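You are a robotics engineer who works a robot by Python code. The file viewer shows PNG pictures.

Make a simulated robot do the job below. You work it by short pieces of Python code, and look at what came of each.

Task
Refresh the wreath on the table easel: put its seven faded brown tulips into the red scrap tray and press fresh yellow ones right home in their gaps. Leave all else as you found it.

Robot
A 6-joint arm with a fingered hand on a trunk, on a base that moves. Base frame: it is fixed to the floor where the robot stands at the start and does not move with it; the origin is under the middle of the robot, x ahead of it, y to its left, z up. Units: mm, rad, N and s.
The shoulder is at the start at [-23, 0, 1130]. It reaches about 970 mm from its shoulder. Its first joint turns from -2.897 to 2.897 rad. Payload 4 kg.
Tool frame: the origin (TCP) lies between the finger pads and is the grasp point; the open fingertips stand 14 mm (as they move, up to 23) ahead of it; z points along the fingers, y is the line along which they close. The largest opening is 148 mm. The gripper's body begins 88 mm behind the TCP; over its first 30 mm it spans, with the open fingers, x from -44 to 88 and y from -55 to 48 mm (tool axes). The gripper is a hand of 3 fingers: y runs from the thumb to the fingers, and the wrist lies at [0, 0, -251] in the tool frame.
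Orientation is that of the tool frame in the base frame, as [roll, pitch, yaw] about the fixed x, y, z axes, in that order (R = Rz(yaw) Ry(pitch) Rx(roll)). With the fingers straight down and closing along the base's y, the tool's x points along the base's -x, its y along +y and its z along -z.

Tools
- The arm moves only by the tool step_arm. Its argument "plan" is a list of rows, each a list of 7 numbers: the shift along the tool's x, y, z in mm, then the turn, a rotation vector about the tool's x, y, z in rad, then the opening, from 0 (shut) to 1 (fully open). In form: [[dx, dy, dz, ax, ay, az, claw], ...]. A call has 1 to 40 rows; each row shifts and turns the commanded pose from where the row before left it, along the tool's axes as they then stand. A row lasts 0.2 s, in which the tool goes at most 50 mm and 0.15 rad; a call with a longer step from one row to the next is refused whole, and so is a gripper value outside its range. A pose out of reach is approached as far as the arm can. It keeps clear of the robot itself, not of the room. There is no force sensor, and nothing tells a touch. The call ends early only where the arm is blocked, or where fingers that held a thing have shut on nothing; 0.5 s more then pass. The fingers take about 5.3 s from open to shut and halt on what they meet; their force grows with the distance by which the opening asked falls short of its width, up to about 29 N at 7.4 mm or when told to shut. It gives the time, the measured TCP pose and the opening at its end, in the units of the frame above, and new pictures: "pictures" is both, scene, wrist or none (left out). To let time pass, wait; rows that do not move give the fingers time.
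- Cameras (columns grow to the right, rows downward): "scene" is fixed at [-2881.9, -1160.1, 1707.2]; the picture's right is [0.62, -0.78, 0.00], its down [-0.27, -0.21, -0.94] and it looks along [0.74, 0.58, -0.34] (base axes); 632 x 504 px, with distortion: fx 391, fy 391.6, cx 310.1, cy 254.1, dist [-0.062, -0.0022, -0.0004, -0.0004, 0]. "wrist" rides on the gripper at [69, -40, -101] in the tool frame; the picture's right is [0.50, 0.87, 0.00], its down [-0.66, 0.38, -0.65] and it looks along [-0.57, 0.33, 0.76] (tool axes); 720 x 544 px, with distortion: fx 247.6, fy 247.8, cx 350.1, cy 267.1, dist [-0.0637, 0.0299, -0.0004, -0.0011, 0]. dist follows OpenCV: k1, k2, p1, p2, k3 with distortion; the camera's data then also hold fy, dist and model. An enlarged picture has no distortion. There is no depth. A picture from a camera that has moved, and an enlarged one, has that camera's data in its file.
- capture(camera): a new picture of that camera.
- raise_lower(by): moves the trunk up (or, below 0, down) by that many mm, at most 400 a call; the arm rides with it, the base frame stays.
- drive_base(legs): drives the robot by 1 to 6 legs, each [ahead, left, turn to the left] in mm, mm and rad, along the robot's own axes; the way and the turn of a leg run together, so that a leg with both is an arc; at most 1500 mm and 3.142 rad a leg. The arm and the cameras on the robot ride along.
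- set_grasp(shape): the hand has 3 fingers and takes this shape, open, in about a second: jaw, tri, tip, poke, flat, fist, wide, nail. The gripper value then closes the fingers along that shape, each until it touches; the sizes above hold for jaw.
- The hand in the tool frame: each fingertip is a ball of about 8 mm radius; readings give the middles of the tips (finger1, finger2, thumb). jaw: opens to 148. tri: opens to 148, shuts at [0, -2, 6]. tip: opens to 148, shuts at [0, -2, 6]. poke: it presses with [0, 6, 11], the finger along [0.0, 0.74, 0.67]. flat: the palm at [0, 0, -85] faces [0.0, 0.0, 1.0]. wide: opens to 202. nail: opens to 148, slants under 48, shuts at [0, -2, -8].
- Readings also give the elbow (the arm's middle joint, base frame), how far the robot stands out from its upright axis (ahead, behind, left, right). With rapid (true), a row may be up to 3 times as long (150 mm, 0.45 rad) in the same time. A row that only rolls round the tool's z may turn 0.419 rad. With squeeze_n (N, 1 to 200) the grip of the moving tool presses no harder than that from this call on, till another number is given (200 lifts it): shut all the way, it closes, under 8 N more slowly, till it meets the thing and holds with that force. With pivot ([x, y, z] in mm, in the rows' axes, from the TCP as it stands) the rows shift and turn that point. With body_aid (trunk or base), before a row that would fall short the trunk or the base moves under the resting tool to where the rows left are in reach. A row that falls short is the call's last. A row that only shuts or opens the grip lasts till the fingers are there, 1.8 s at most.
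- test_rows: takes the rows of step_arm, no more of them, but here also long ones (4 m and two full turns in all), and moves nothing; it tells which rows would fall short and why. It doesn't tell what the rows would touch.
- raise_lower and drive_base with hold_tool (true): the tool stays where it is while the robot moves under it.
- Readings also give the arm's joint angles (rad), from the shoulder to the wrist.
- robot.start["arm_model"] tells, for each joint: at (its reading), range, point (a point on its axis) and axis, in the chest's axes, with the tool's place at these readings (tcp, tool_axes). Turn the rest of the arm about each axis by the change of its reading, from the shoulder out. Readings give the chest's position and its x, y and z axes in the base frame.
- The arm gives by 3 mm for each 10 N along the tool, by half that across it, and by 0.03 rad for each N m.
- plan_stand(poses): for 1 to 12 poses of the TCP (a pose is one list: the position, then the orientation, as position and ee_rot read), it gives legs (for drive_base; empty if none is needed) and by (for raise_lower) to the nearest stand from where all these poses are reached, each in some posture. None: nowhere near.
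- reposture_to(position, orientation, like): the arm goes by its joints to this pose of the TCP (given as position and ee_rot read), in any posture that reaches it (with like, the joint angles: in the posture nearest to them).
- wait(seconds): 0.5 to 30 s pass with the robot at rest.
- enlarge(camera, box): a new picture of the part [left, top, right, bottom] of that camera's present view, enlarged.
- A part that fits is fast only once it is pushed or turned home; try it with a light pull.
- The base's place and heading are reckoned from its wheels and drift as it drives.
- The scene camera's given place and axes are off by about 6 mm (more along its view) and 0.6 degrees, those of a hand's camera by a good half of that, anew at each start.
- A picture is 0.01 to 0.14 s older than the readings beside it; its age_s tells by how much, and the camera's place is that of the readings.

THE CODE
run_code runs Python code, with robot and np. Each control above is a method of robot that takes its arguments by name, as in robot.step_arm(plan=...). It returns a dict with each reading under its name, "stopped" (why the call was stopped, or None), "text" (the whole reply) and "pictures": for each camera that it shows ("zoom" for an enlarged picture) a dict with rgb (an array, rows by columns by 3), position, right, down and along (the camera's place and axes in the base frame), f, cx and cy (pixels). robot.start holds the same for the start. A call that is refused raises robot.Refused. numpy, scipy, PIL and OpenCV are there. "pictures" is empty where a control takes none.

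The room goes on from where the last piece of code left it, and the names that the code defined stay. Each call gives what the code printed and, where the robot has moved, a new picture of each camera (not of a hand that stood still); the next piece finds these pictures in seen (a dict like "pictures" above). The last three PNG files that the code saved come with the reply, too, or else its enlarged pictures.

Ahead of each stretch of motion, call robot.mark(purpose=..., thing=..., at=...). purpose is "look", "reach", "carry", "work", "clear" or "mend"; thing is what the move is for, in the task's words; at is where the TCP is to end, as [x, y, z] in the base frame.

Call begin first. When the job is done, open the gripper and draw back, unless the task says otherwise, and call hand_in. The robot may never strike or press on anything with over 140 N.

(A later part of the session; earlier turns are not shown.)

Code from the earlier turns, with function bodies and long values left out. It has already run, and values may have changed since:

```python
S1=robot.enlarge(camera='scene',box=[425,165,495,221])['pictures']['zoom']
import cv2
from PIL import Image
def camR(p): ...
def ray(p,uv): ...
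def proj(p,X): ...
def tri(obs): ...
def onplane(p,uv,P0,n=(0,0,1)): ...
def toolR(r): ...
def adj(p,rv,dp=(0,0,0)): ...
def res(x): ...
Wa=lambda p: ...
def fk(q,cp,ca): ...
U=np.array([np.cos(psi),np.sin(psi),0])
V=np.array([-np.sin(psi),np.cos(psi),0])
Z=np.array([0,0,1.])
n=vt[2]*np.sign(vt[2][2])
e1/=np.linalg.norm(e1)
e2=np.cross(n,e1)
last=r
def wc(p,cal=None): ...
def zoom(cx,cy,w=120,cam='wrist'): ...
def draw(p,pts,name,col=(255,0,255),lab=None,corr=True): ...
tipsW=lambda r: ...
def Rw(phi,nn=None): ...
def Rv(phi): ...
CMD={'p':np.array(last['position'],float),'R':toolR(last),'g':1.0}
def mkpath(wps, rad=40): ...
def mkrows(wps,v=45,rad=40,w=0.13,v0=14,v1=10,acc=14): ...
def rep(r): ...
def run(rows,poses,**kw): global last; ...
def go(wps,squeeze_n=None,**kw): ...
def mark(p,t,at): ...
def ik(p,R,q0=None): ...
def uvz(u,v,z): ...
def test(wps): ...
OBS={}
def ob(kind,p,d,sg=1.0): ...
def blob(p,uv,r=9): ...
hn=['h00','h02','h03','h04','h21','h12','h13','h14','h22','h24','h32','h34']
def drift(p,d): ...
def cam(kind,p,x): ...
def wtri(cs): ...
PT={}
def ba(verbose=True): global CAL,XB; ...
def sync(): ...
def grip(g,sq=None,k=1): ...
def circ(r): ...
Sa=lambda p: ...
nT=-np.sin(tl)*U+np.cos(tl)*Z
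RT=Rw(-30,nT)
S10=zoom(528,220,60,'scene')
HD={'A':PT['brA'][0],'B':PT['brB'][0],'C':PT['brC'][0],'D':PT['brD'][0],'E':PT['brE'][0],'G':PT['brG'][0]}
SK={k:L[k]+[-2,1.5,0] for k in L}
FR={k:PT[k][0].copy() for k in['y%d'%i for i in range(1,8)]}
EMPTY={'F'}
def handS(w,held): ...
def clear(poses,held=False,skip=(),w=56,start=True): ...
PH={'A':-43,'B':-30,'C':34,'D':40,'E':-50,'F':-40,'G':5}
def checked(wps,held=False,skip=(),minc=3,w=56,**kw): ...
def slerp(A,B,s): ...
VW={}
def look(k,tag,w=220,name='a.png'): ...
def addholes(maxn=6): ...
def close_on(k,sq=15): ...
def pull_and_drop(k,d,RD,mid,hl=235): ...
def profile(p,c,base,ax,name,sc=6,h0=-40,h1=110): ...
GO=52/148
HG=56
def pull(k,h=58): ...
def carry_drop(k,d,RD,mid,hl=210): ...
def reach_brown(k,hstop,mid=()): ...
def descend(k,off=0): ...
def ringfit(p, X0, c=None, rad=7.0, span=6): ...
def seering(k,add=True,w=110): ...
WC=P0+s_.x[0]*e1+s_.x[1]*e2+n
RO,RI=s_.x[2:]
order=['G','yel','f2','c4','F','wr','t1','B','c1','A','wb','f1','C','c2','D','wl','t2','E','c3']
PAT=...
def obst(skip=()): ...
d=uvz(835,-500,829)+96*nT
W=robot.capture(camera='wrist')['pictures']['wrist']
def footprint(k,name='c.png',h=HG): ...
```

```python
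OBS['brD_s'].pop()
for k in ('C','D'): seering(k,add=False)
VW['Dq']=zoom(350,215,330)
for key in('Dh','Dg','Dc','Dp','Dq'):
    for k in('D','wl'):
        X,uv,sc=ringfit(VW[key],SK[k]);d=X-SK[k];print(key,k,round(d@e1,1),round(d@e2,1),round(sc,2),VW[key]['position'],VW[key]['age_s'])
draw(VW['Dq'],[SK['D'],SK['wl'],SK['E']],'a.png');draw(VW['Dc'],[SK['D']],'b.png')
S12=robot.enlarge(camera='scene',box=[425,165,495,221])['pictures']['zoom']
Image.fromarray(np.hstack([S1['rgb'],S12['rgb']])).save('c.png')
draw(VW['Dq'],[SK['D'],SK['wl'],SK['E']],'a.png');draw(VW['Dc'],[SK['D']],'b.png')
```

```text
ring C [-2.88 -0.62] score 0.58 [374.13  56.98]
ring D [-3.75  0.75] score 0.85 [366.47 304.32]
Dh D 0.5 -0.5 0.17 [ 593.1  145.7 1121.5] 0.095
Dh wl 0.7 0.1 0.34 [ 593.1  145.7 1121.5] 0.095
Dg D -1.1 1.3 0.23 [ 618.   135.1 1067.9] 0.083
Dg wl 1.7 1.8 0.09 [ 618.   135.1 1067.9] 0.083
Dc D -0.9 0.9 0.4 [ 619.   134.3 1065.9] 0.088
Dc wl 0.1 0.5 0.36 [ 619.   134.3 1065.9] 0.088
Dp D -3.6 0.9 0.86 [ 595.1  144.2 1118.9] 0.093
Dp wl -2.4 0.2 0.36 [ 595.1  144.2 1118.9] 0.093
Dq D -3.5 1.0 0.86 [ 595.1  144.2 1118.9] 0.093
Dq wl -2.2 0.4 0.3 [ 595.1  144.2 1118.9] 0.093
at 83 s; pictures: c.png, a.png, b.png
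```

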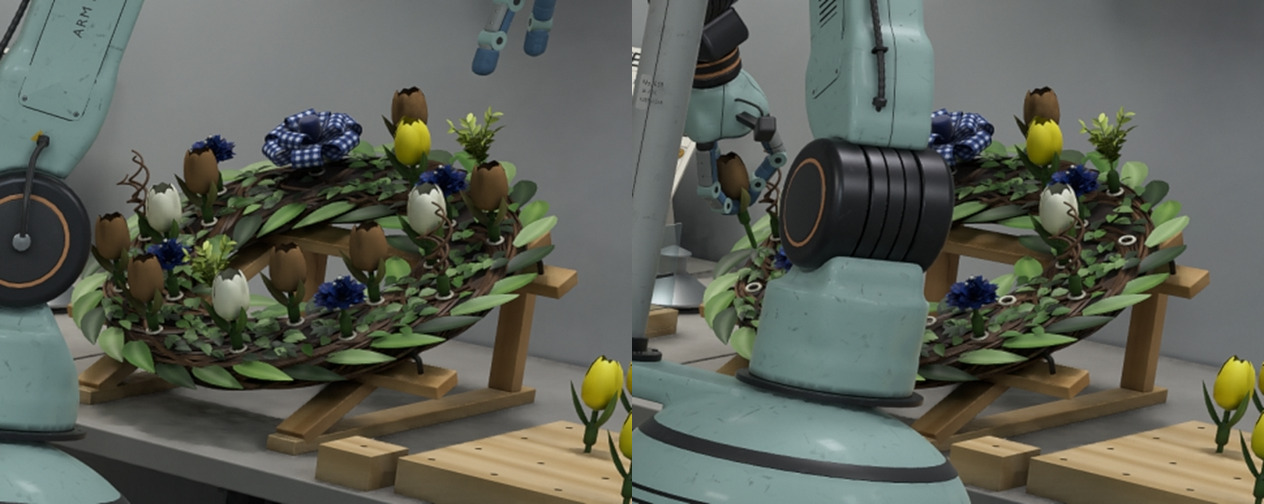

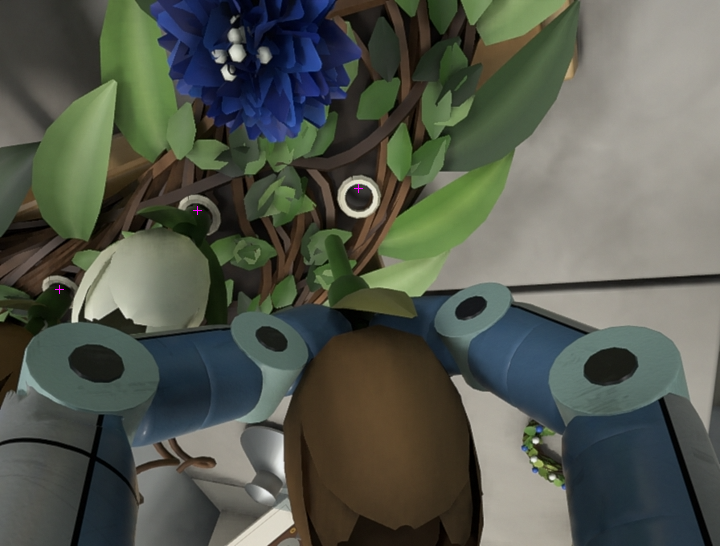

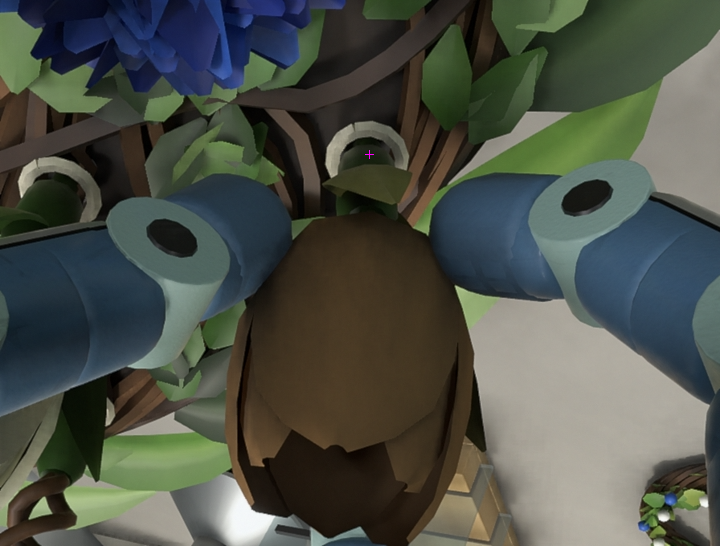

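```python
def shift(a,b,box):
    l,t,r,bt=box;A=a['rgb'].astype(np.float32).mean(2);B=b['rgb'].astype(np.float32).mean(2)
    M=np.array([[1,0,l],[0,1,t]],np.float32)
    cc,M=cv2.findTransformECC(A[t:bt,l:r],B,M,cv2.MOTION_TRANSLATION,(3,100,1e-5),None,3)
    return np.round(M[:,2]-[l,t],2),round(cc,2)
BOX={'easel back':(480,275,580,400),'easel foot':(330,360,460,420),'left leaves':(72,280,105,345),'top':(320,150,390,210),'right':(510,185,560,270),'bottom':(330,335,420,375),'board':(400,425,600,500),'G':(390,85,430,165),'fern':(450,110,505,165)}
for k,b in BOX.items(): print(k,shift(S1,S12,b))
```

```text
easel back (array([-0.03,  0.03]), 1.0)
easel foot (array([-0.  ,  0.04]), 1.0)
left leaves (array([-0.07,  0.12]), 0.95)
top (array([ 0.07, -0.03]), 0.99)
right (array([0.02, 0.02]), 1.0)
bottom (array([-0.08,  0.01]), 1.0)
board (array([-0.03, -0.03]), 1.0)
G (array([ 0.03, -0.02]), 1.0)
fern (array([-0.16, -0.14]), 0.92)
at 83 s; pictures: none, as the robot has not moved
```

```python
def droppose(u,v,az,tilt,Lt=93):
    a=np.radians(az);t=np.radians(tilt);nn=-np.sin(t)*(np.cos(a)*U+np.sin(a)*V)+np.cos(t)*Z
    return uvz(u,v,829)+Lt*nn,Rw(-30,nn)
for args in[(700,-475,0,36),(700,-475,0,28),(700,-475,-10,28),(700,-475,-10,24),(670,-550,-10,28),(670,-550,0,28)]:
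    d,R=droppose(*args);print(args,d[2],ik(d,R,np.array([.8,.8,0,1.2,1,.8,-2.]))[0])
d,RD=droppose(700,-475,0,28,84)
carry_drop('D',d,RD,[(uvz(640,30,1165),.45),(uvz(680,-390,1075),.9)],hl=215)
if last['gripper_width']<48: grip(GO);sync()
```

```text
(700, -475, 0, 36) 904.2385804768701 [ 1.04  0.71  0.    1.76  1.28  0.66 -3.15]
(700, -475, 0, 28) 911.1141261358803 [ 0.98  0.69 -0.    1.68  0.96  0.62 -2.79]
(700, -475, -10, 28) 911.1141261358803 [ 0.94  0.65 -0.    1.77  1.04  0.5  -2.69]
(700, -475, -10, 24) 913.9597275607618 [ 0.92  0.66 -0.    1.7   0.82  0.52 -2.45]
(670, -550, -10, 28) 911.1141261358803 [ 1.07  0.75  0.    1.57  0.91  0.62 -2.64]
(670, -550, 0, 28) 911.1141261358803 [ 1.09  0.81 -0.    1.46  0.85  0.75 -2.74]
27 rows; every row is in reach ; clearance (-4.0, 't1', 10)
Traceback (most recent call last):
  File "code43", line 8, in <module>
    carry_drop('D',d,RD,[(uvz(640,30,1165),.45),(uvz(680,-390,1075),.9)],hl=215)
    ~~~~~~~~~~^^^^^^^^^^^^^^^^^^^^^^^^^^^^^^^^^^^^^^^^^^^^^^^^^^^^^^^^^^^^^^^^^^
  File "code30", line 7, in carry_drop
    rows,poses=checked(wps,held=True,v=[35]+[45]*(len(mid)+1)+[30],rad=[40]+[90]*len(mid)+[55],minc=4)
               ~~~~~~~^^^^^^^^^^^^^^^^^^^^^^^^^^^^^^^^^^^^^^^^^^^^^^^^^^^^^^^^^^^^^^^^^^^^^^^^^^^^^^^^
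  File "code22", line 6, in checked
    assert t.startswith('every') and c[0]>=minc
           ^^^^^^^^^^^^^^^^^^^^^^^^^^^^^^^^^^^^
AssertionError
at 83 s; pictures: scene, wrist
```

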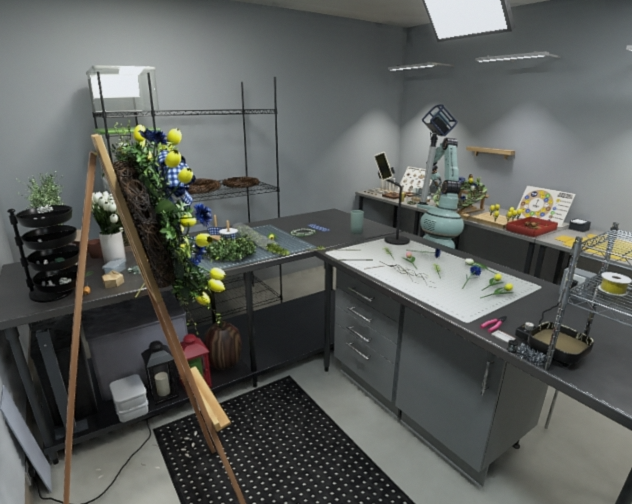

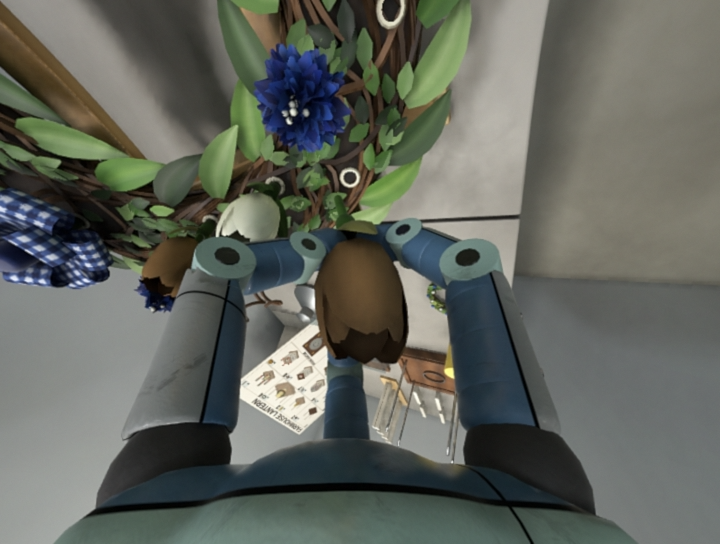

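```python
def carry_drop(k,d,RD,mid,hl=210):
    R=CMD['R'];EMPTY.add(k)
    wps=[(SK[k]+hl*n,R,0)]+[(m,slerp(R,RD,s_),0) for m,s_ in mid]+[(d+Z*85,RD,0),(d,RD,0)]
    rows,poses=checked(wps,held=True,v=[35]+[45]*(len(mid)+1)+[30],rad=[40]+[90]*len(mid)+[55],minc=4)
    mark('carry','faded brown tulip',d);run(rows,poses)
    mark('clear','faded brown tulip',d);grip(GO);sync()
carry_drop('D',d,RD,[(uvz(605,30,1150),.45),(uvz(665,-400,1075),.9)],hl=215)
VW['Dt']=robot.capture(camera='wrist')['pictures']['wrist'];Image.fromarray(VW['Dt']['rgb']).save('b.png')
```

```text
27 rows; every row is in reach ; clearance (20.5, 't1', 10)
t 88.7 pos [493.8, -654.4, 903.0] err(tool) [-5.7   1.7   3.28] mrad [-3. -0. -8.] w 22.1 tips [[10.3, 7.7, 2.0], [-10.3, 1.8, 0.6], [-0.4, -9.2, 1.4]] stopped None
t 90.1 pos [493.7, -654.5, 903.5] err(tool) [-5.91  1.69  2.81] mrad [-3. -1. -7.] w 51.5 tips [[28.4, 16.2, 5.0], [-28.4, 17.0, 5.7], [0.0, -33.8, 6.0]] stopped None
at 90 s; pictures: scene, wrist, b.png
```

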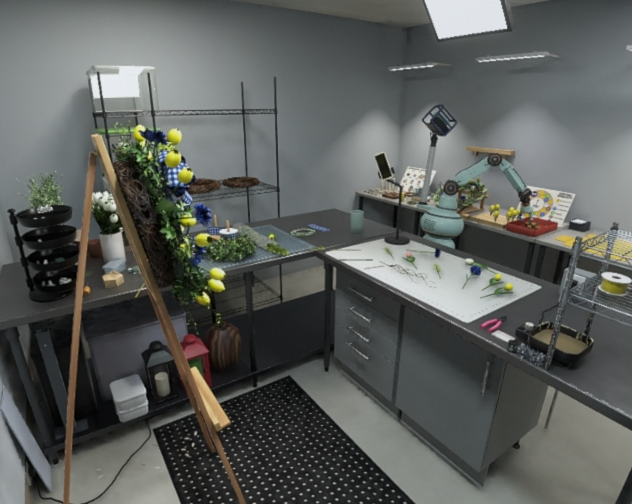

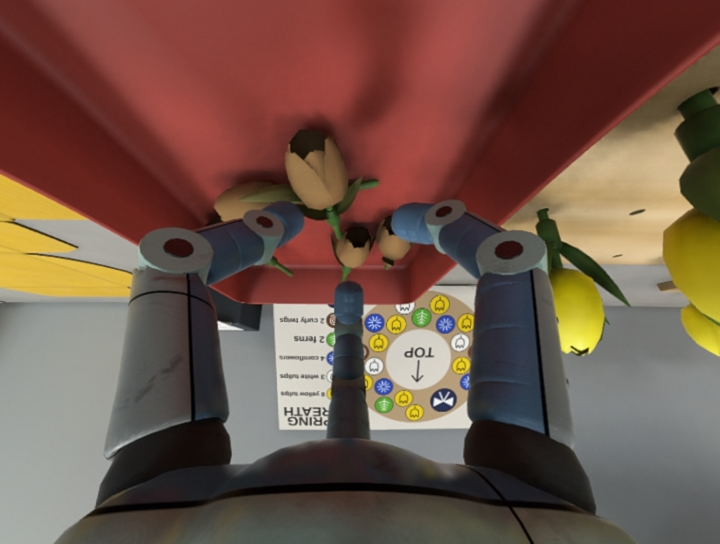

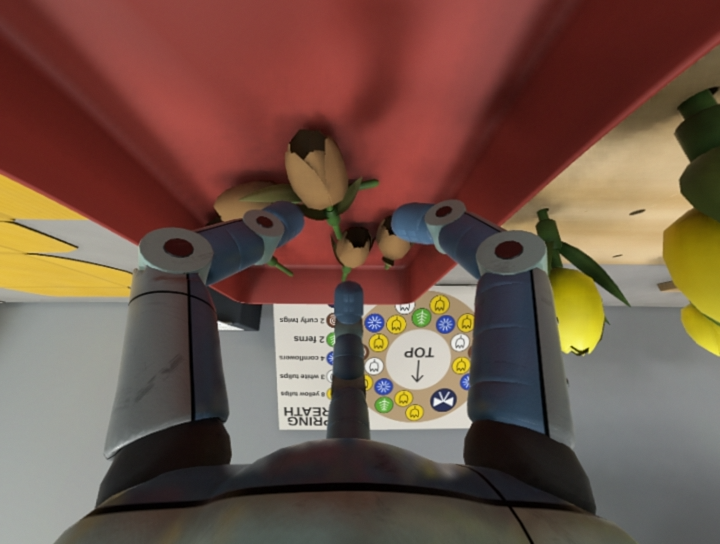

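```python
X=onplane(wc(VW['Dt']),(316,168),840);print(X@U,X@V)
HG=58
reach_brown('E',125,[(uvz(660,-60,1160),.5)])
look('E','h');z,X,sc=seering('D');z,X,sc=seering('E')
footprint('E');draw(VW['Eh'],[HD['E'],SK['E']],'a.png')
```

```text
673.6200579315075 -495.9269598386975
25 rows; every row is in reach ; clearance (29.8, 't2', 24)
t 95.6 pos [799.0, 154.2, 1108.7] err(tool) [-0.34  0.77 -0.64] mrad [ 0. -2. -4.] w 51.9 tips [[28.8, 17.0, 4.7], [-28.4, 17.0, 5.7], [0.0, -33.8, 6.0]] stopped None
[[359.63 308.14]
 [361.88 201.95]] 787.9
ring D [-7.5 -7.5] score 0.00 [ 389.16 -621.36]
ring E [0.12 1.  ] score 0.39 [360.56 282.53]
at 96 s; pictures: scene, wrist, c.png, a.png
```

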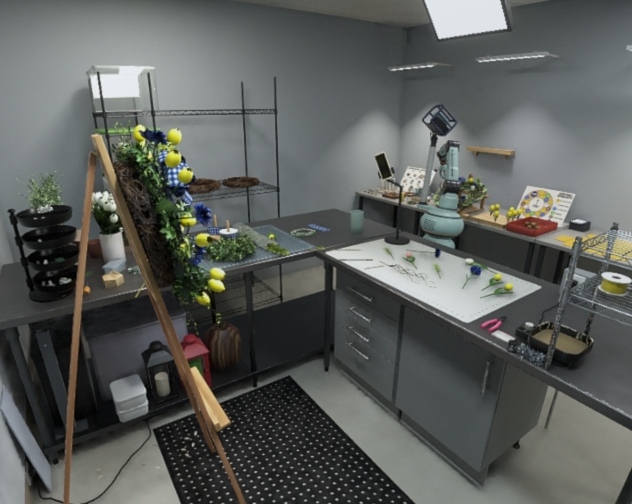

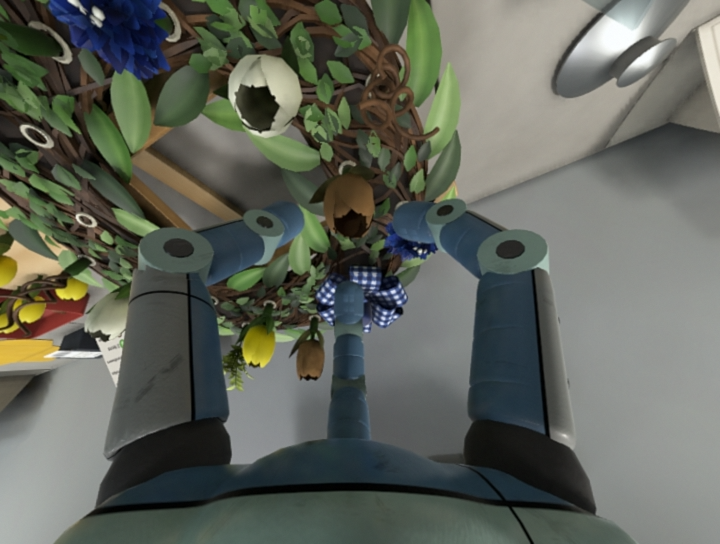

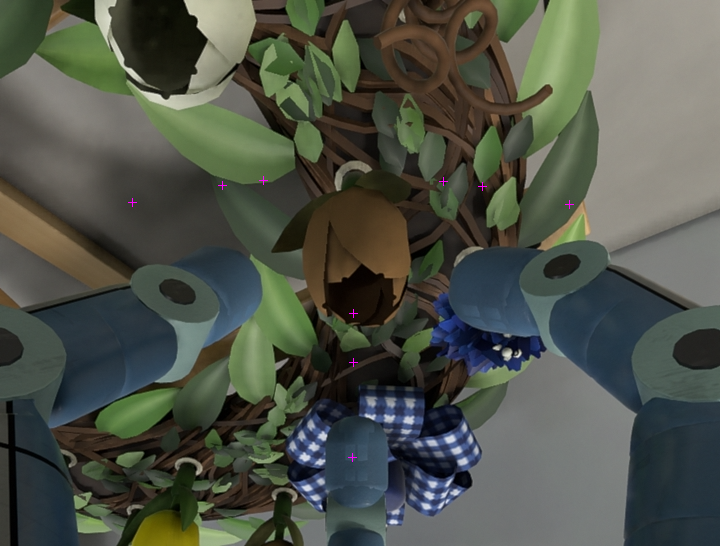

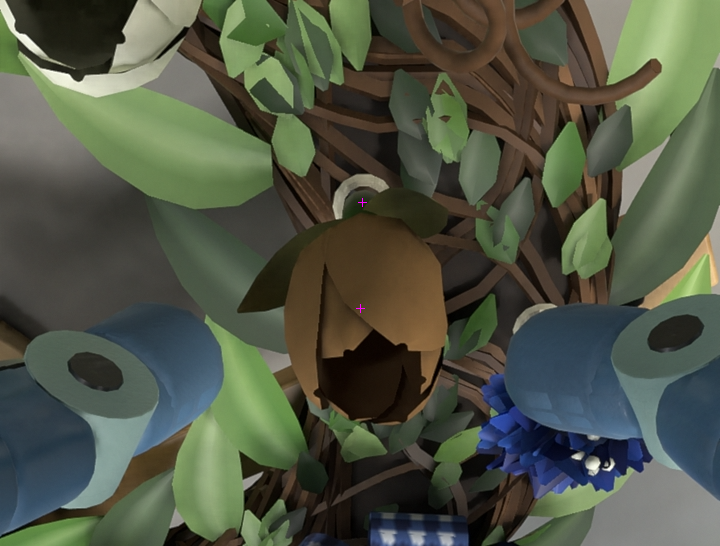

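```python
SK['E']=X;HD['E']=X+65*n
z,X,sc=seering('G');z,X,sc=seering('A');z,X,sc=seering('B')
descend('E',e2*.7);look('E','g')
close_on('E',20);pull('E');seering('E')
draw(VW['Ep'],[SK['E']],'a.png');draw(VW['Eg'],[SK['E']],'b.png')
```

```text
ring G [0.75 1.  ] score 0.57 [362.01 275.86]
ring A [ 1.25 -0.13] score 0.72 [246.67 284.3 ]
ring B [ 1.25 -0.13] score 0.73 [339.01 277.03]
5 rows; every row is in reach ; clearance (15.3, 'wl', 4)
t 97.0 pos [825.2, 147.2, 1047.8] err(tool) [ 1.87 -0.02 -1.  ] mrad [ 0. -2. -4.] w 51.9 tips [[28.8, 17.0, 4.7], [-28.4, 17.0, 5.7], [0.0, -33.8, 6.0]] stopped None
[[360.12 333.2 ]
 [363.68 136.01]] 794.2
t 98.4 pos [825.5, 146.9, 1047.7] err(tool) [ 1.54  0.13 -0.75] mrad [ 0. -1. -3.] w 33.0 tips [[19.7, 11.8, 5.7], [-20.2, 11.4, 4.8], [-0.5, -21.4, 5.0]] stopped None
(array([-0.15,  1.13,  5.17]), np.float64(22.532001054761977), array([ 828.55,  146.45, 1043.4 ]))
t 100.2 pos [801.9, 154.3, 1099.7] err(tool) [ 2.16 -1.06 -0.3 ] mrad [-1.  6.  6.] w 33.5 tips [[21.0, 12.0, 4.6], [-19.0, 10.7, 4.6], [-0.5, -21.4, 5.0]] stopped None
(array([1.34, 1.04, 4.73]), np.float64(22.513537110072427), array([ 804.38,  155.3 , 1095.45]))
[345.11 236.6 ]
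ring E [0.87 0.75] score 0.84 [356.05 284.05]
at 100 s; pictures: scene, wrist, a.png, b.png
```

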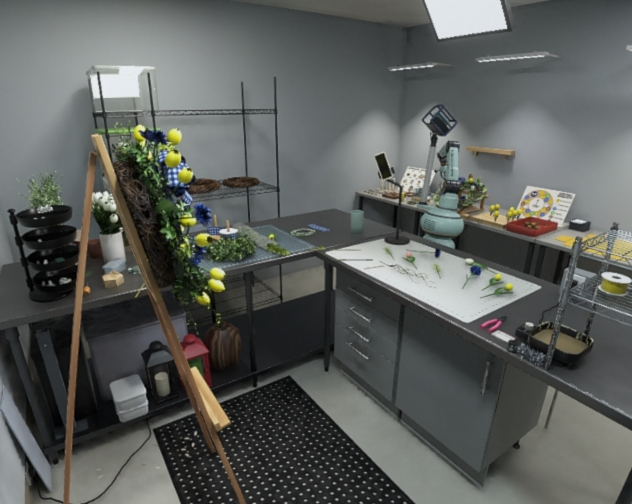

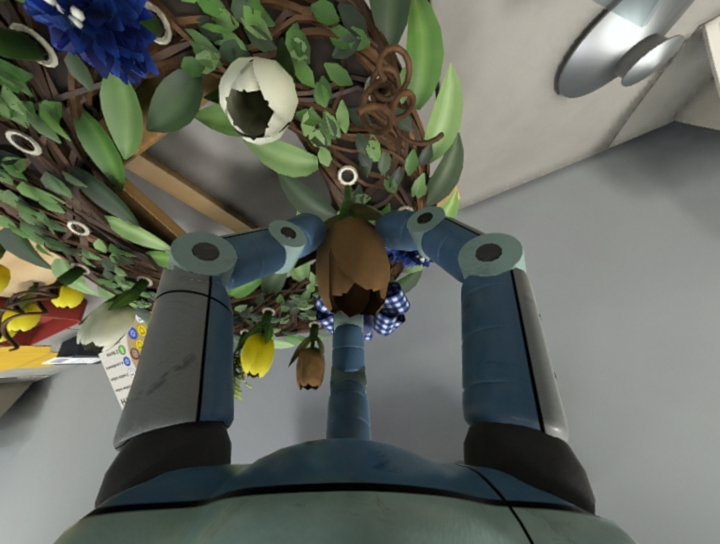

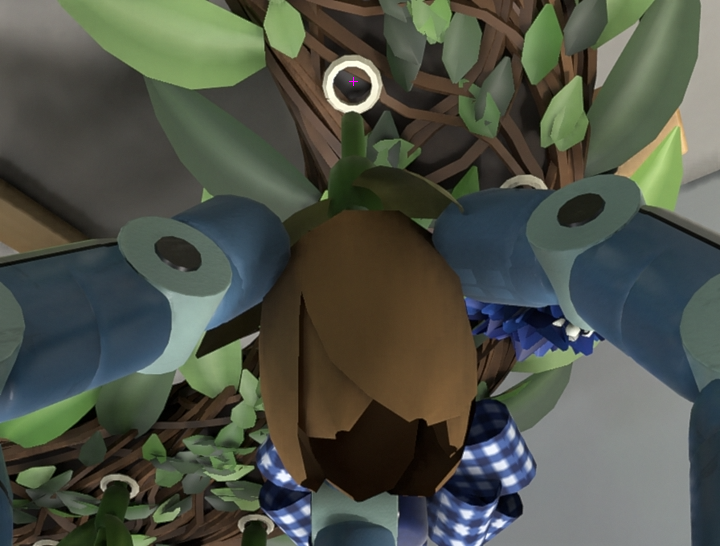

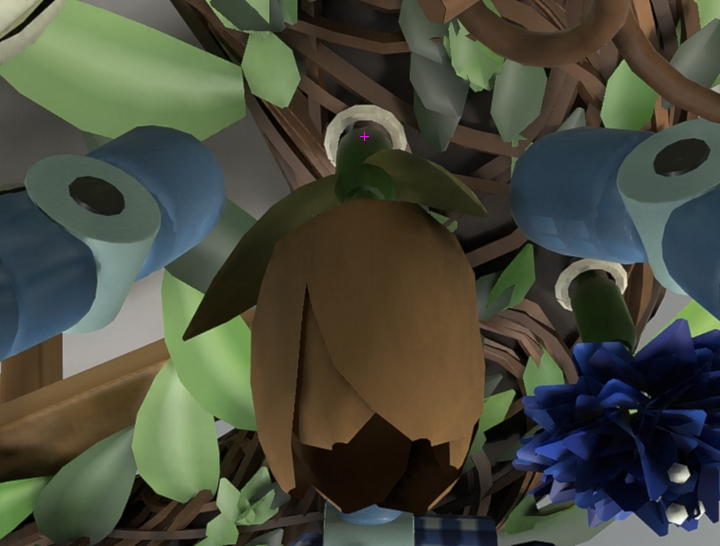

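```python
z,X,sc=seering('G');SK['G']=(X+SK['G']+.75*e1+e2)/2 if sc>.35 else SK['G']+.75*e1+e2;HD['G']=SK['G']+65*n
d,RD=droppose(668,-550,0,30,96)
carry_drop('E',d,RD,[(uvz(640,10,1190),.45),(uvz(640,-430,1075),.9)],hl=205)
VW['Et']=robot.capture(camera='wrist')['pictures']['wrist']
reach_brown('G',125,[(uvz(780,-40,1200),.65)])
look('G','h');z,X,sc=seering('G')
footprint('G');draw(VW['Gh'],[HD['G'],SK['G']],'a.png');Image.fromarray(VW['Et']['rgb']).save('b.png')
```

```text
ring G [1.25 2.25] score 0.54 [361.75 276.77]
28 rows; every row is in reach ; clearance (20.8, 't1', 10)
t 106.2 pos [423.0, -707.8, 908.7] err(tool) [ 5.47 -1.43  0.84] mrad [2. 3. 2.] w 34.7 tips [[21.6, 10.7, 5.8], [-19.2, 10.4, 4.8], [0.4, -23.2, 5.2]] stopped None
t 107.4 pos [422.6, -707.6, 908.1] err(tool) [ 6.1  -1.71  1.14] mrad [2. 3. 2.] w 52.3 tips [[30.4, 17.3, 5.7], [-29.7, 17.8, 5.4], [-0.4, -33.0, 6.2]] stopped None
24 rows; every row is in reach ; clearance (48.3, 'yel', 23)
t 112.6 pos [904.3, -26.7, 1180.1] err(tool) [-1.61  0.02 -2.36] mrad [0. 0. 3.] w 52.0 tips [[29.5, 16.5, 5.2], [-29.7, 17.1, 5.8], [-0.4, -33.0, 6.2]] stopped None
[[358.74 308.44]
 [357.05 203.88]] 787.3
ring G [-0.62 -0.75] score 0.32 [369.05 277.99]
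at 113 s; pictures: scene, wrist, c.png, a.png, b.png
```

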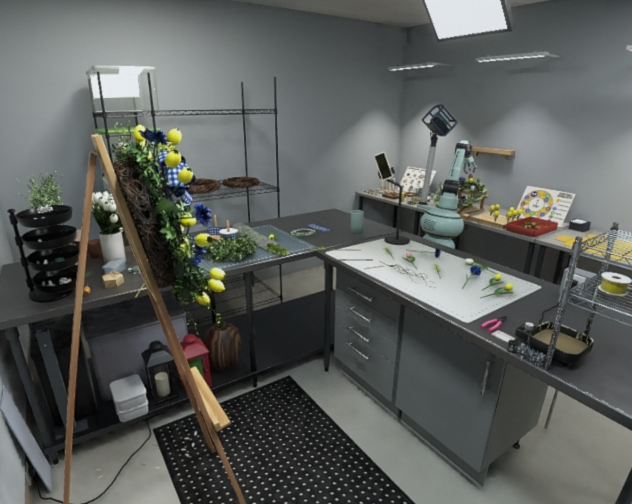

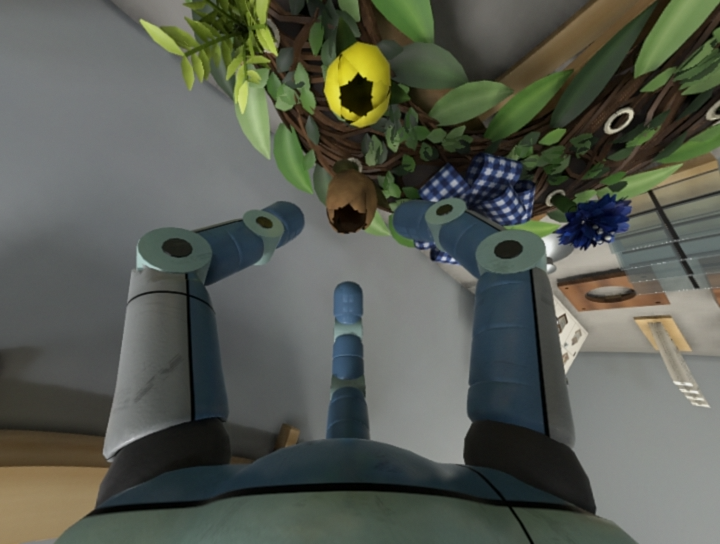

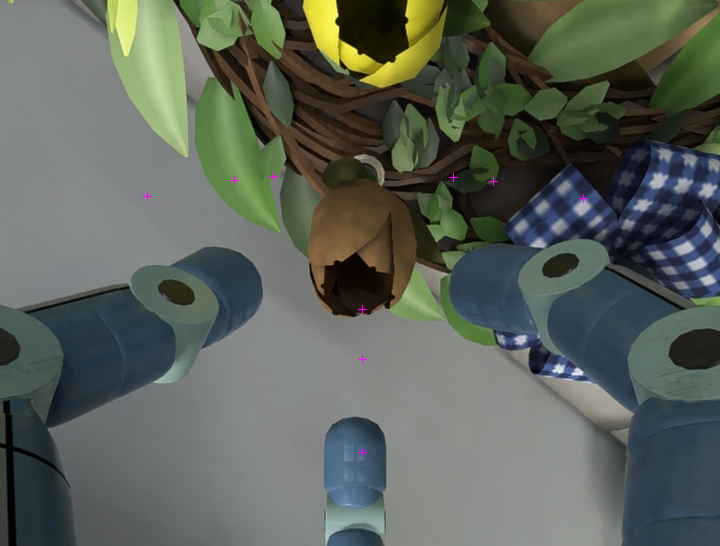

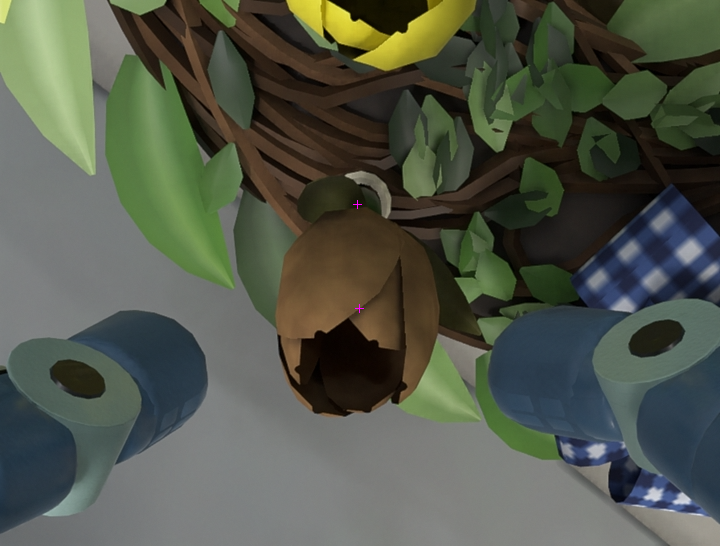

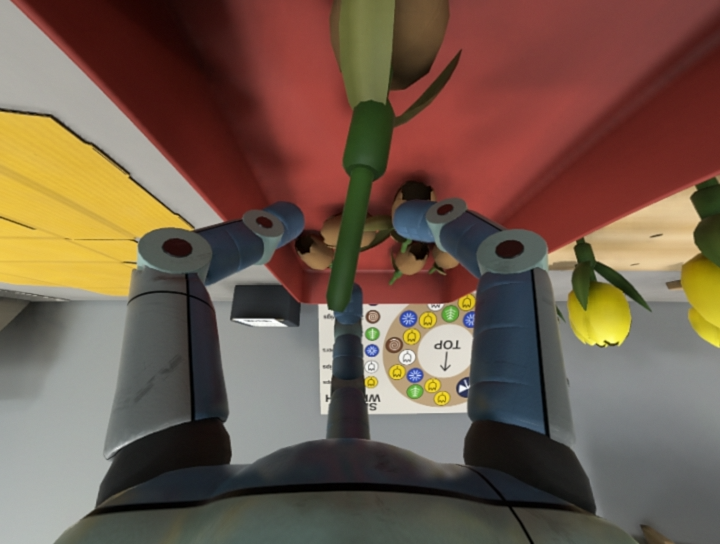

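```python
S13=zoom(528,220,60,'scene');Image.fromarray(np.hstack([S10['rgb'],S13['rgb']])).save('a.png')
print(shift(S10,S13,(330,345,450,430)))
```

```text
(array([-0.72,  0.56]), 0.94)
at 113 s; pictures: a.png
```

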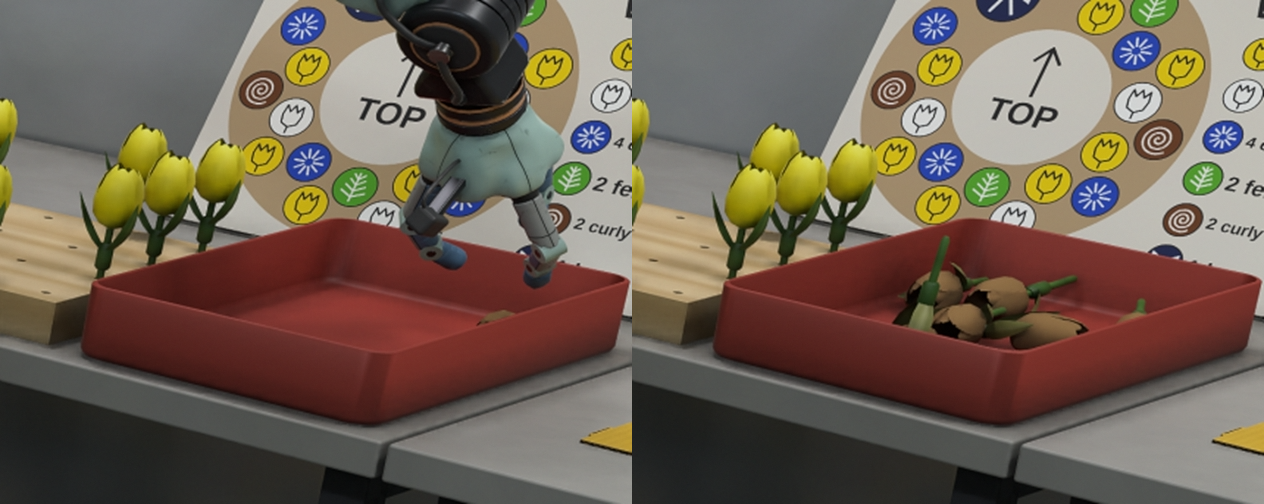

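```python
for a,b in(((314,238),(338,300)),((298,293),(368,135))):
    X,e=tri([(Sa(S13),a),(wc(VW['Et']),b)]);print(X@U,X@V,X[2],e)
SK['G']=SK['G']-.6*e1-.75*e2;HD['G']=SK['G']+65*n
descend('G',e2*.5);look('G','g')
close_on('G',20);pull('G');seering('G')
draw(VW['Gp'],[SK['G']],'a.png');draw(VW['Gg'],[SK['G']],'b.png')
S14=zoom(528,220,60,'scene');Image.fromarray(S14['rgb']).save('c.png')
draw(VW['Gp'],[SK['G']],'a.png');draw(VW['Gg'],[SK['G']],'b.png')
```

```text
522.2196659629647 -549.7672479194905 949.7133401947758 [0.10480292301435963, 0.10480292301443958]
544.1372189331047 -540.372309848385 902.2291346324262 [4.840442489548873, 4.840442489548645]
5 rows; every row is in reach ; clearance (24.7, 'bow', 4)
t 114.0 pos [930.2, -35.9, 1117.5] err(tool) [-1.1  -1.42 -1.  ] mrad [ 1. -1.  1.] w 52.0 tips [[29.5, 16.5, 5.2], [-29.7, 17.1, 5.8], [-0.4, -33.0, 6.2]] stopped None
[[358.47 334.9 ]
 [356.55 133.87]] 794.6
t 116.1 pos [931.4, -35.1, 1115.0] err(tool) [-1.1  -0.27  1.65] mrad [ 2. -2.  3.] w 31.1 tips [[20.9, 11.6, 6.8], [-19.4, 11.2, 5.3], [-0.3, -22.4, 5.0]] stopped None
(array([0.86, 0.49, 5.7 ]), np.float64(22.916460048637322), array([ 932.92,  -35.25, 1109.42]))
t 118.4 pos [907.5, -28.0, 1169.2] err(tool) [-0.42 -0.65 -0.  ] mrad [ 1. -3.  1.] w 30.6 tips [[16.2, 9.1, 3.8], [-20.4, 12.0, 5.2], [-0.6, -21.3, 4.5]] stopped None
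(array([-2.95, -0.16,  4.5 ]), np.float64(21.270080681565883), array([ 911.92,  -29.04, 1166.3 ]))
[370.73 226.07]
ring G [0.62 1.25] score 0.83 [346.85 283.93]
at 118 s; pictures: scene, wrist, c.png, a.png, b.png
```

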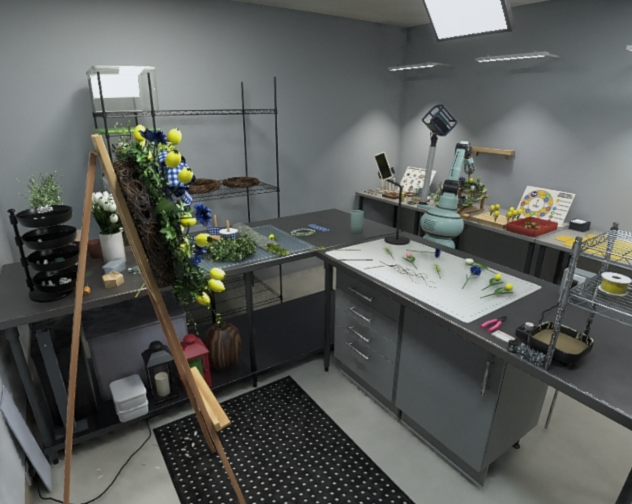

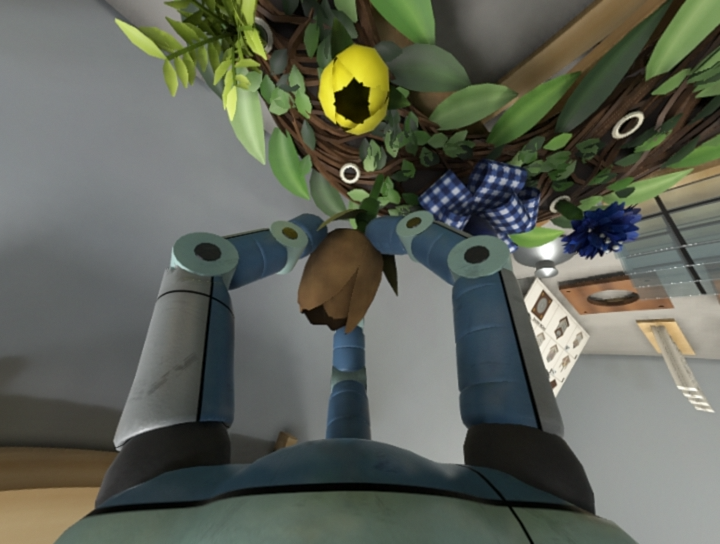

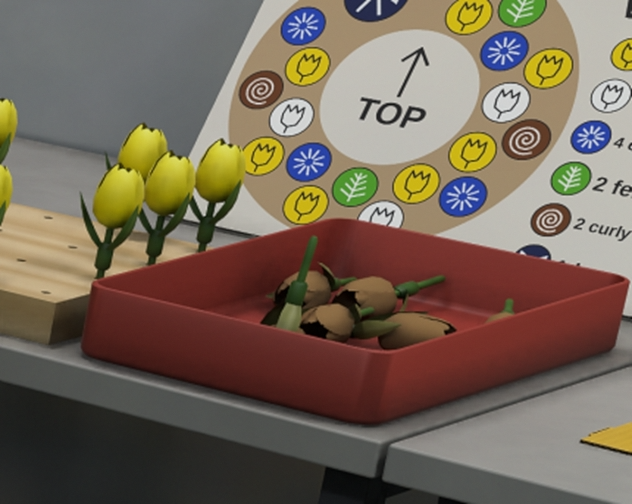

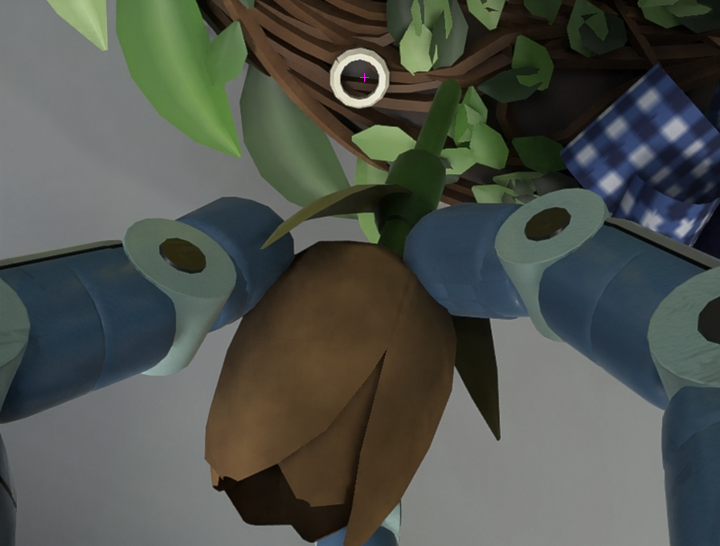

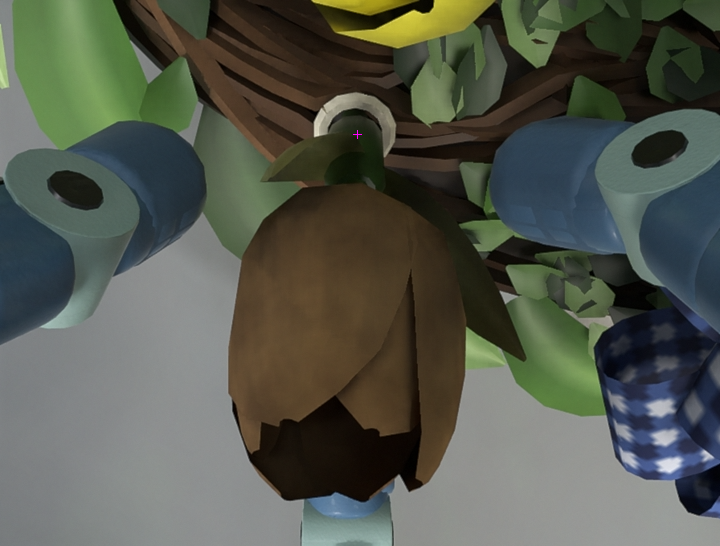

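```python
ba(False)
for k in 'ABCDEFG': print(k,PT['br%s_s'%k][0]-PAT[k],PT['br%s_s'%k][1])
d,RD=droppose(668,-468,0,24,94);R=CMD['R'];EMPTY.add('G')
wps=[(SK['G']+215*n,R,0),(uvz(700,60,1235),slerp(R,RD,.3),0),(uvz(640,-420,1085),slerp(R,RD,.9),0),(d+Z*85,RD,0)]
rows,poses=checked(wps,held=True,v=[30,40,40,30],rad=[40,90,70],minc=8,acc=10)
mark('carry','faded brown tulip',d);run(rows,poses,squeeze_n=12)
VW['Gt']=zoom(300,130,340);draw(VW['Gt'],[uvz(545,-535,943),uvz(545,-535,845)],'a.png')
S15=zoom(528,215,60,'scene');Image.fromarray(S15['rgb']).save('b.png')
```

```text
cal [-0.42  5.17 -2.18] [ 0.28 -0.89  3.25] sd [1.01 0.89 1.12] [0.35 0.62 0.65] drift [-4.12 -0.83] 0.7168018826438476 cost 32.00061842070518
A [-0.29  0.27  0.87] 0.5290279530379125
B [-0.44 -0.11  0.73] 1.0643221610846494
C [-0.25 -0.34  1.24] 1.1740769559953514
D [-2.99 -1.74  3.1 ] 0.5541715461951283
E [ 0.54 -0.48  0.76] 1.1641213237530634
F [ 0.43 -1.25  0.37] 1.0473554197317434
G [ 1.48 -1.69  0.35] 0.5836085248690956
26 rows; every row is in reach ; clearance (34.5, 'f2', 6)
t 124.0 pos [462.5, -638.3, 999.6] err(tool) [-3.27 -0.83  1.38] mrad [-1. -1. -2.] w 30.4 tips [[17.3, 11.3, 4.8], [-20.2, 11.9, 5.4], [0.0, -22.7, 5.7]] stopped None
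at 124 s; pictures: scene, wrist, a.png, b.png
```

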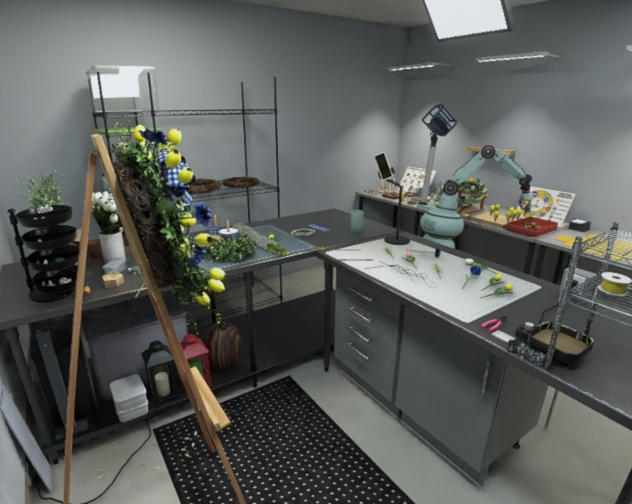

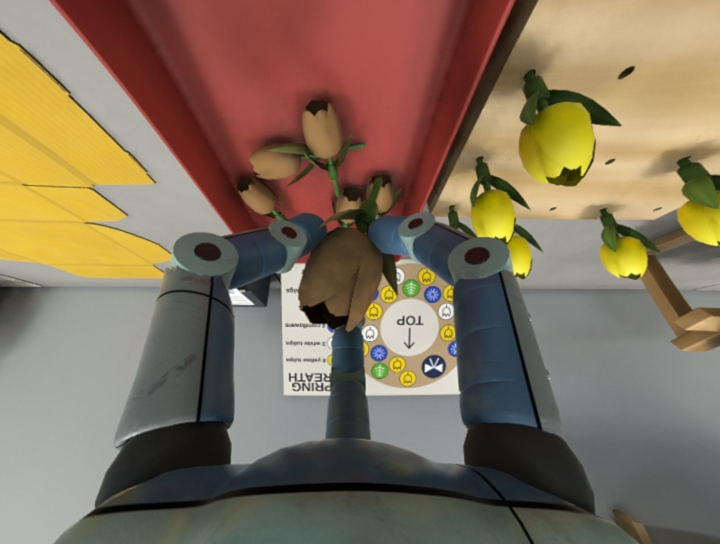

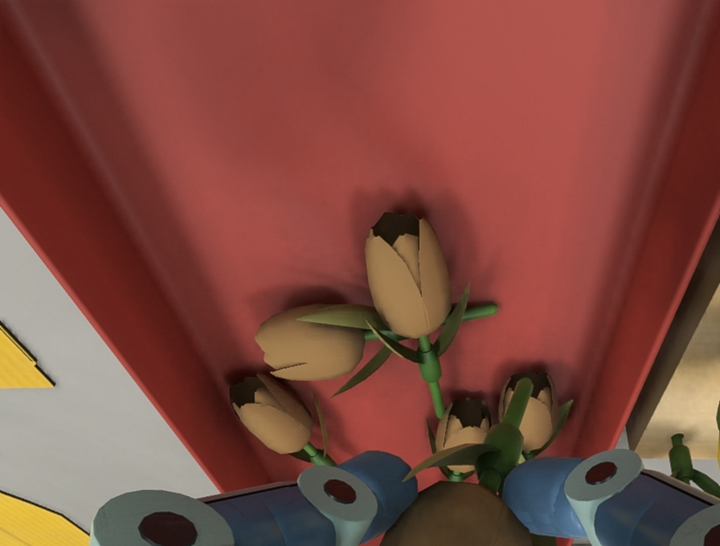

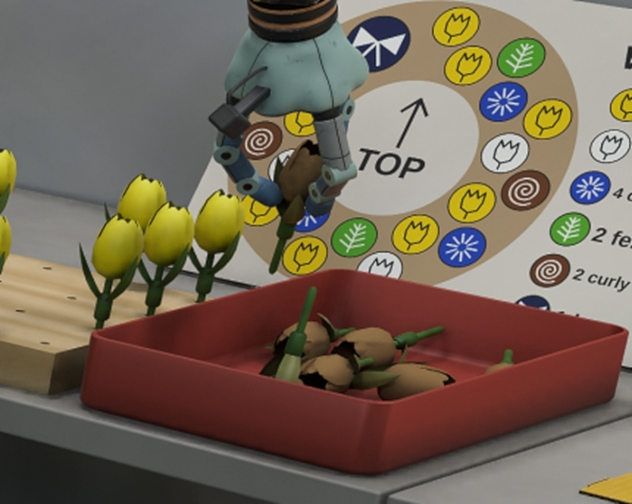

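```python
UV=lambda X:np.array([X@U,X@V,X[2]])
Xt7,e=tri([(Sa(S15),(274,270)),(wc(VW['Gt']),(524,384))]);print('held tip',UV(Xt7),e,UV(np.array(last['position'])))
for z in(935,940,945,950): print('E tip',UV(onplane(Sa(S15),(313,289),z)),'sleeve',UV(onplane(Sa(S15),(296,343),z-42)))
W=robot.capture(camera='wrist')['pictures']['wrist']
for x in(150,230,300): print('view edge',UV(onplane(wc(W),(x,0),845)),UV(onplane(wc(W),(x,0),940)))
print('rim',[UV(onplane(Sa(S15),q,878)) for q in[(92,334),(280,381),(385,403)]])
VW['Gy']=zoom(580,180,280)
h=lambda k:PT[k][0]
gi=np.array([[int(k[1]),int(k[2]),1] for k in hn],float);gM=np.linalg.lstsq(gi,np.array([h(k) for k in hn]),rcond=None)[0];print(gM)
HOLE={k:np.array([i,j,1.])@gM for k,(i,j) in dict(y1=(0,1),y2=(1,0),y3=(2,0),y4=(3,0),y5=(3,1),y6=(2,3),y7=(3,3)).items()}
for k in HOLE: print(k,HOLE[k],PT[k][0]-HOLE[k])
draw(VW['Gy'],list(HOLE.values())+[PT[k][0] for k in HOLE],'a.png')
```

```text
held tip [ 658.05 -449.23  922.01] [1.240280864316512, 1.2402808643166574] [ 632.54 -470.34  999.6 ]
E tip [ 577.   -522.65  935.  ] sleeve [ 569.31 -521.73  893.  ]
E tip [ 557.54 -532.12  940.  ] sleeve [ 550.91 -530.72  898.  ]
E tip [ 538.08 -541.6   945.  ] sleeve [ 532.51 -539.71  903.  ]
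E tip [ 518.62 -551.08  950.  ] sleeve [ 514.1 -548.7  908. ]
view edge [ 587.41 -591.78  845.  ] [ 557.3  -537.15  940.  ]
view edge [ 585.37 -543.19  845.  ] [ 556.17 -510.39  940.  ]
view edge [ 584.57 -500.21  845.  ] [ 555.73 -486.71  940.  ]
rim [array([ 518.21, -389.79,  878.  ]), array([ 509.09, -544.95,  878.  ]), array([ 515.46, -620.35,  878.  ])]
[[  71.41  -22.96   -0.31]
 [  20.97   64.7    -0.26]
 [ 418.08 -486.17  855.86]]
y1 [ 439.05 -421.47  855.59] [ 4.02 -3.15 67.89]
y2 [ 489.49 -509.13  855.55] [ 3.9  -2.85 68.48]
y3 [ 560.89 -532.09  855.24] [ 3.84 -2.1  68.91]
y4 [ 632.3  -555.05  854.93] [ 5.31 -1.55 67.64]
y5 [ 653.27 -490.35  854.66] [ 4.51 -2.69 68.43]
y6 [ 623.81 -337.99  854.45] [ 4.02 -3.43 69.6 ]
y7 [ 695.22 -360.95  854.14] [ 3.64 -2.46 69.35]
at 124 s; pictures: a.png
```

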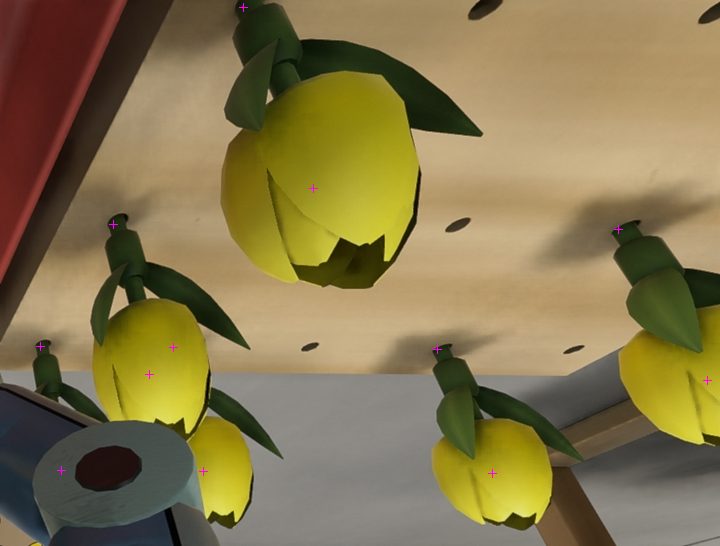

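```python
sync();d=CMD['p']-Z*92+V*3
mark('carry','faded brown tulip',d)
rows,poses=checked([(d,RD,0)],held=True,v=30);run(rows,poses)
mark('clear','faded brown tulip',d);grip(GO);sync()
import time;time.sleep(1.5)
S16=zoom(528,215,60,'scene');Image.fromarray(S16['rgb']).save('b.png')
```

```text
4 rows; every row is in reach ; clearance (55.1, 'y2', 3)
t 125.2 pos [462.8, -635.2, 906.3] err(tool) [ 0.99 -0.52  0.92] mrad [-1. -1. -2.] w 30.4 tips [[17.3, 11.3, 4.8], [-20.2, 11.9, 5.4], [0.0, -22.7, 5.7]] stopped None
t 126.2 pos [462.8, -635.2, 906.7] err(tool) [ 0.85 -0.43  0.56] mrad [-1. -1. -2.] w 54.0 tips [[29.3, 16.7, 4.9], [-29.8, 17.8, 5.9], [-0.1, -34.1, 5.3]] stopped None
at 127 s; pictures: scene, wrist, b.png
```

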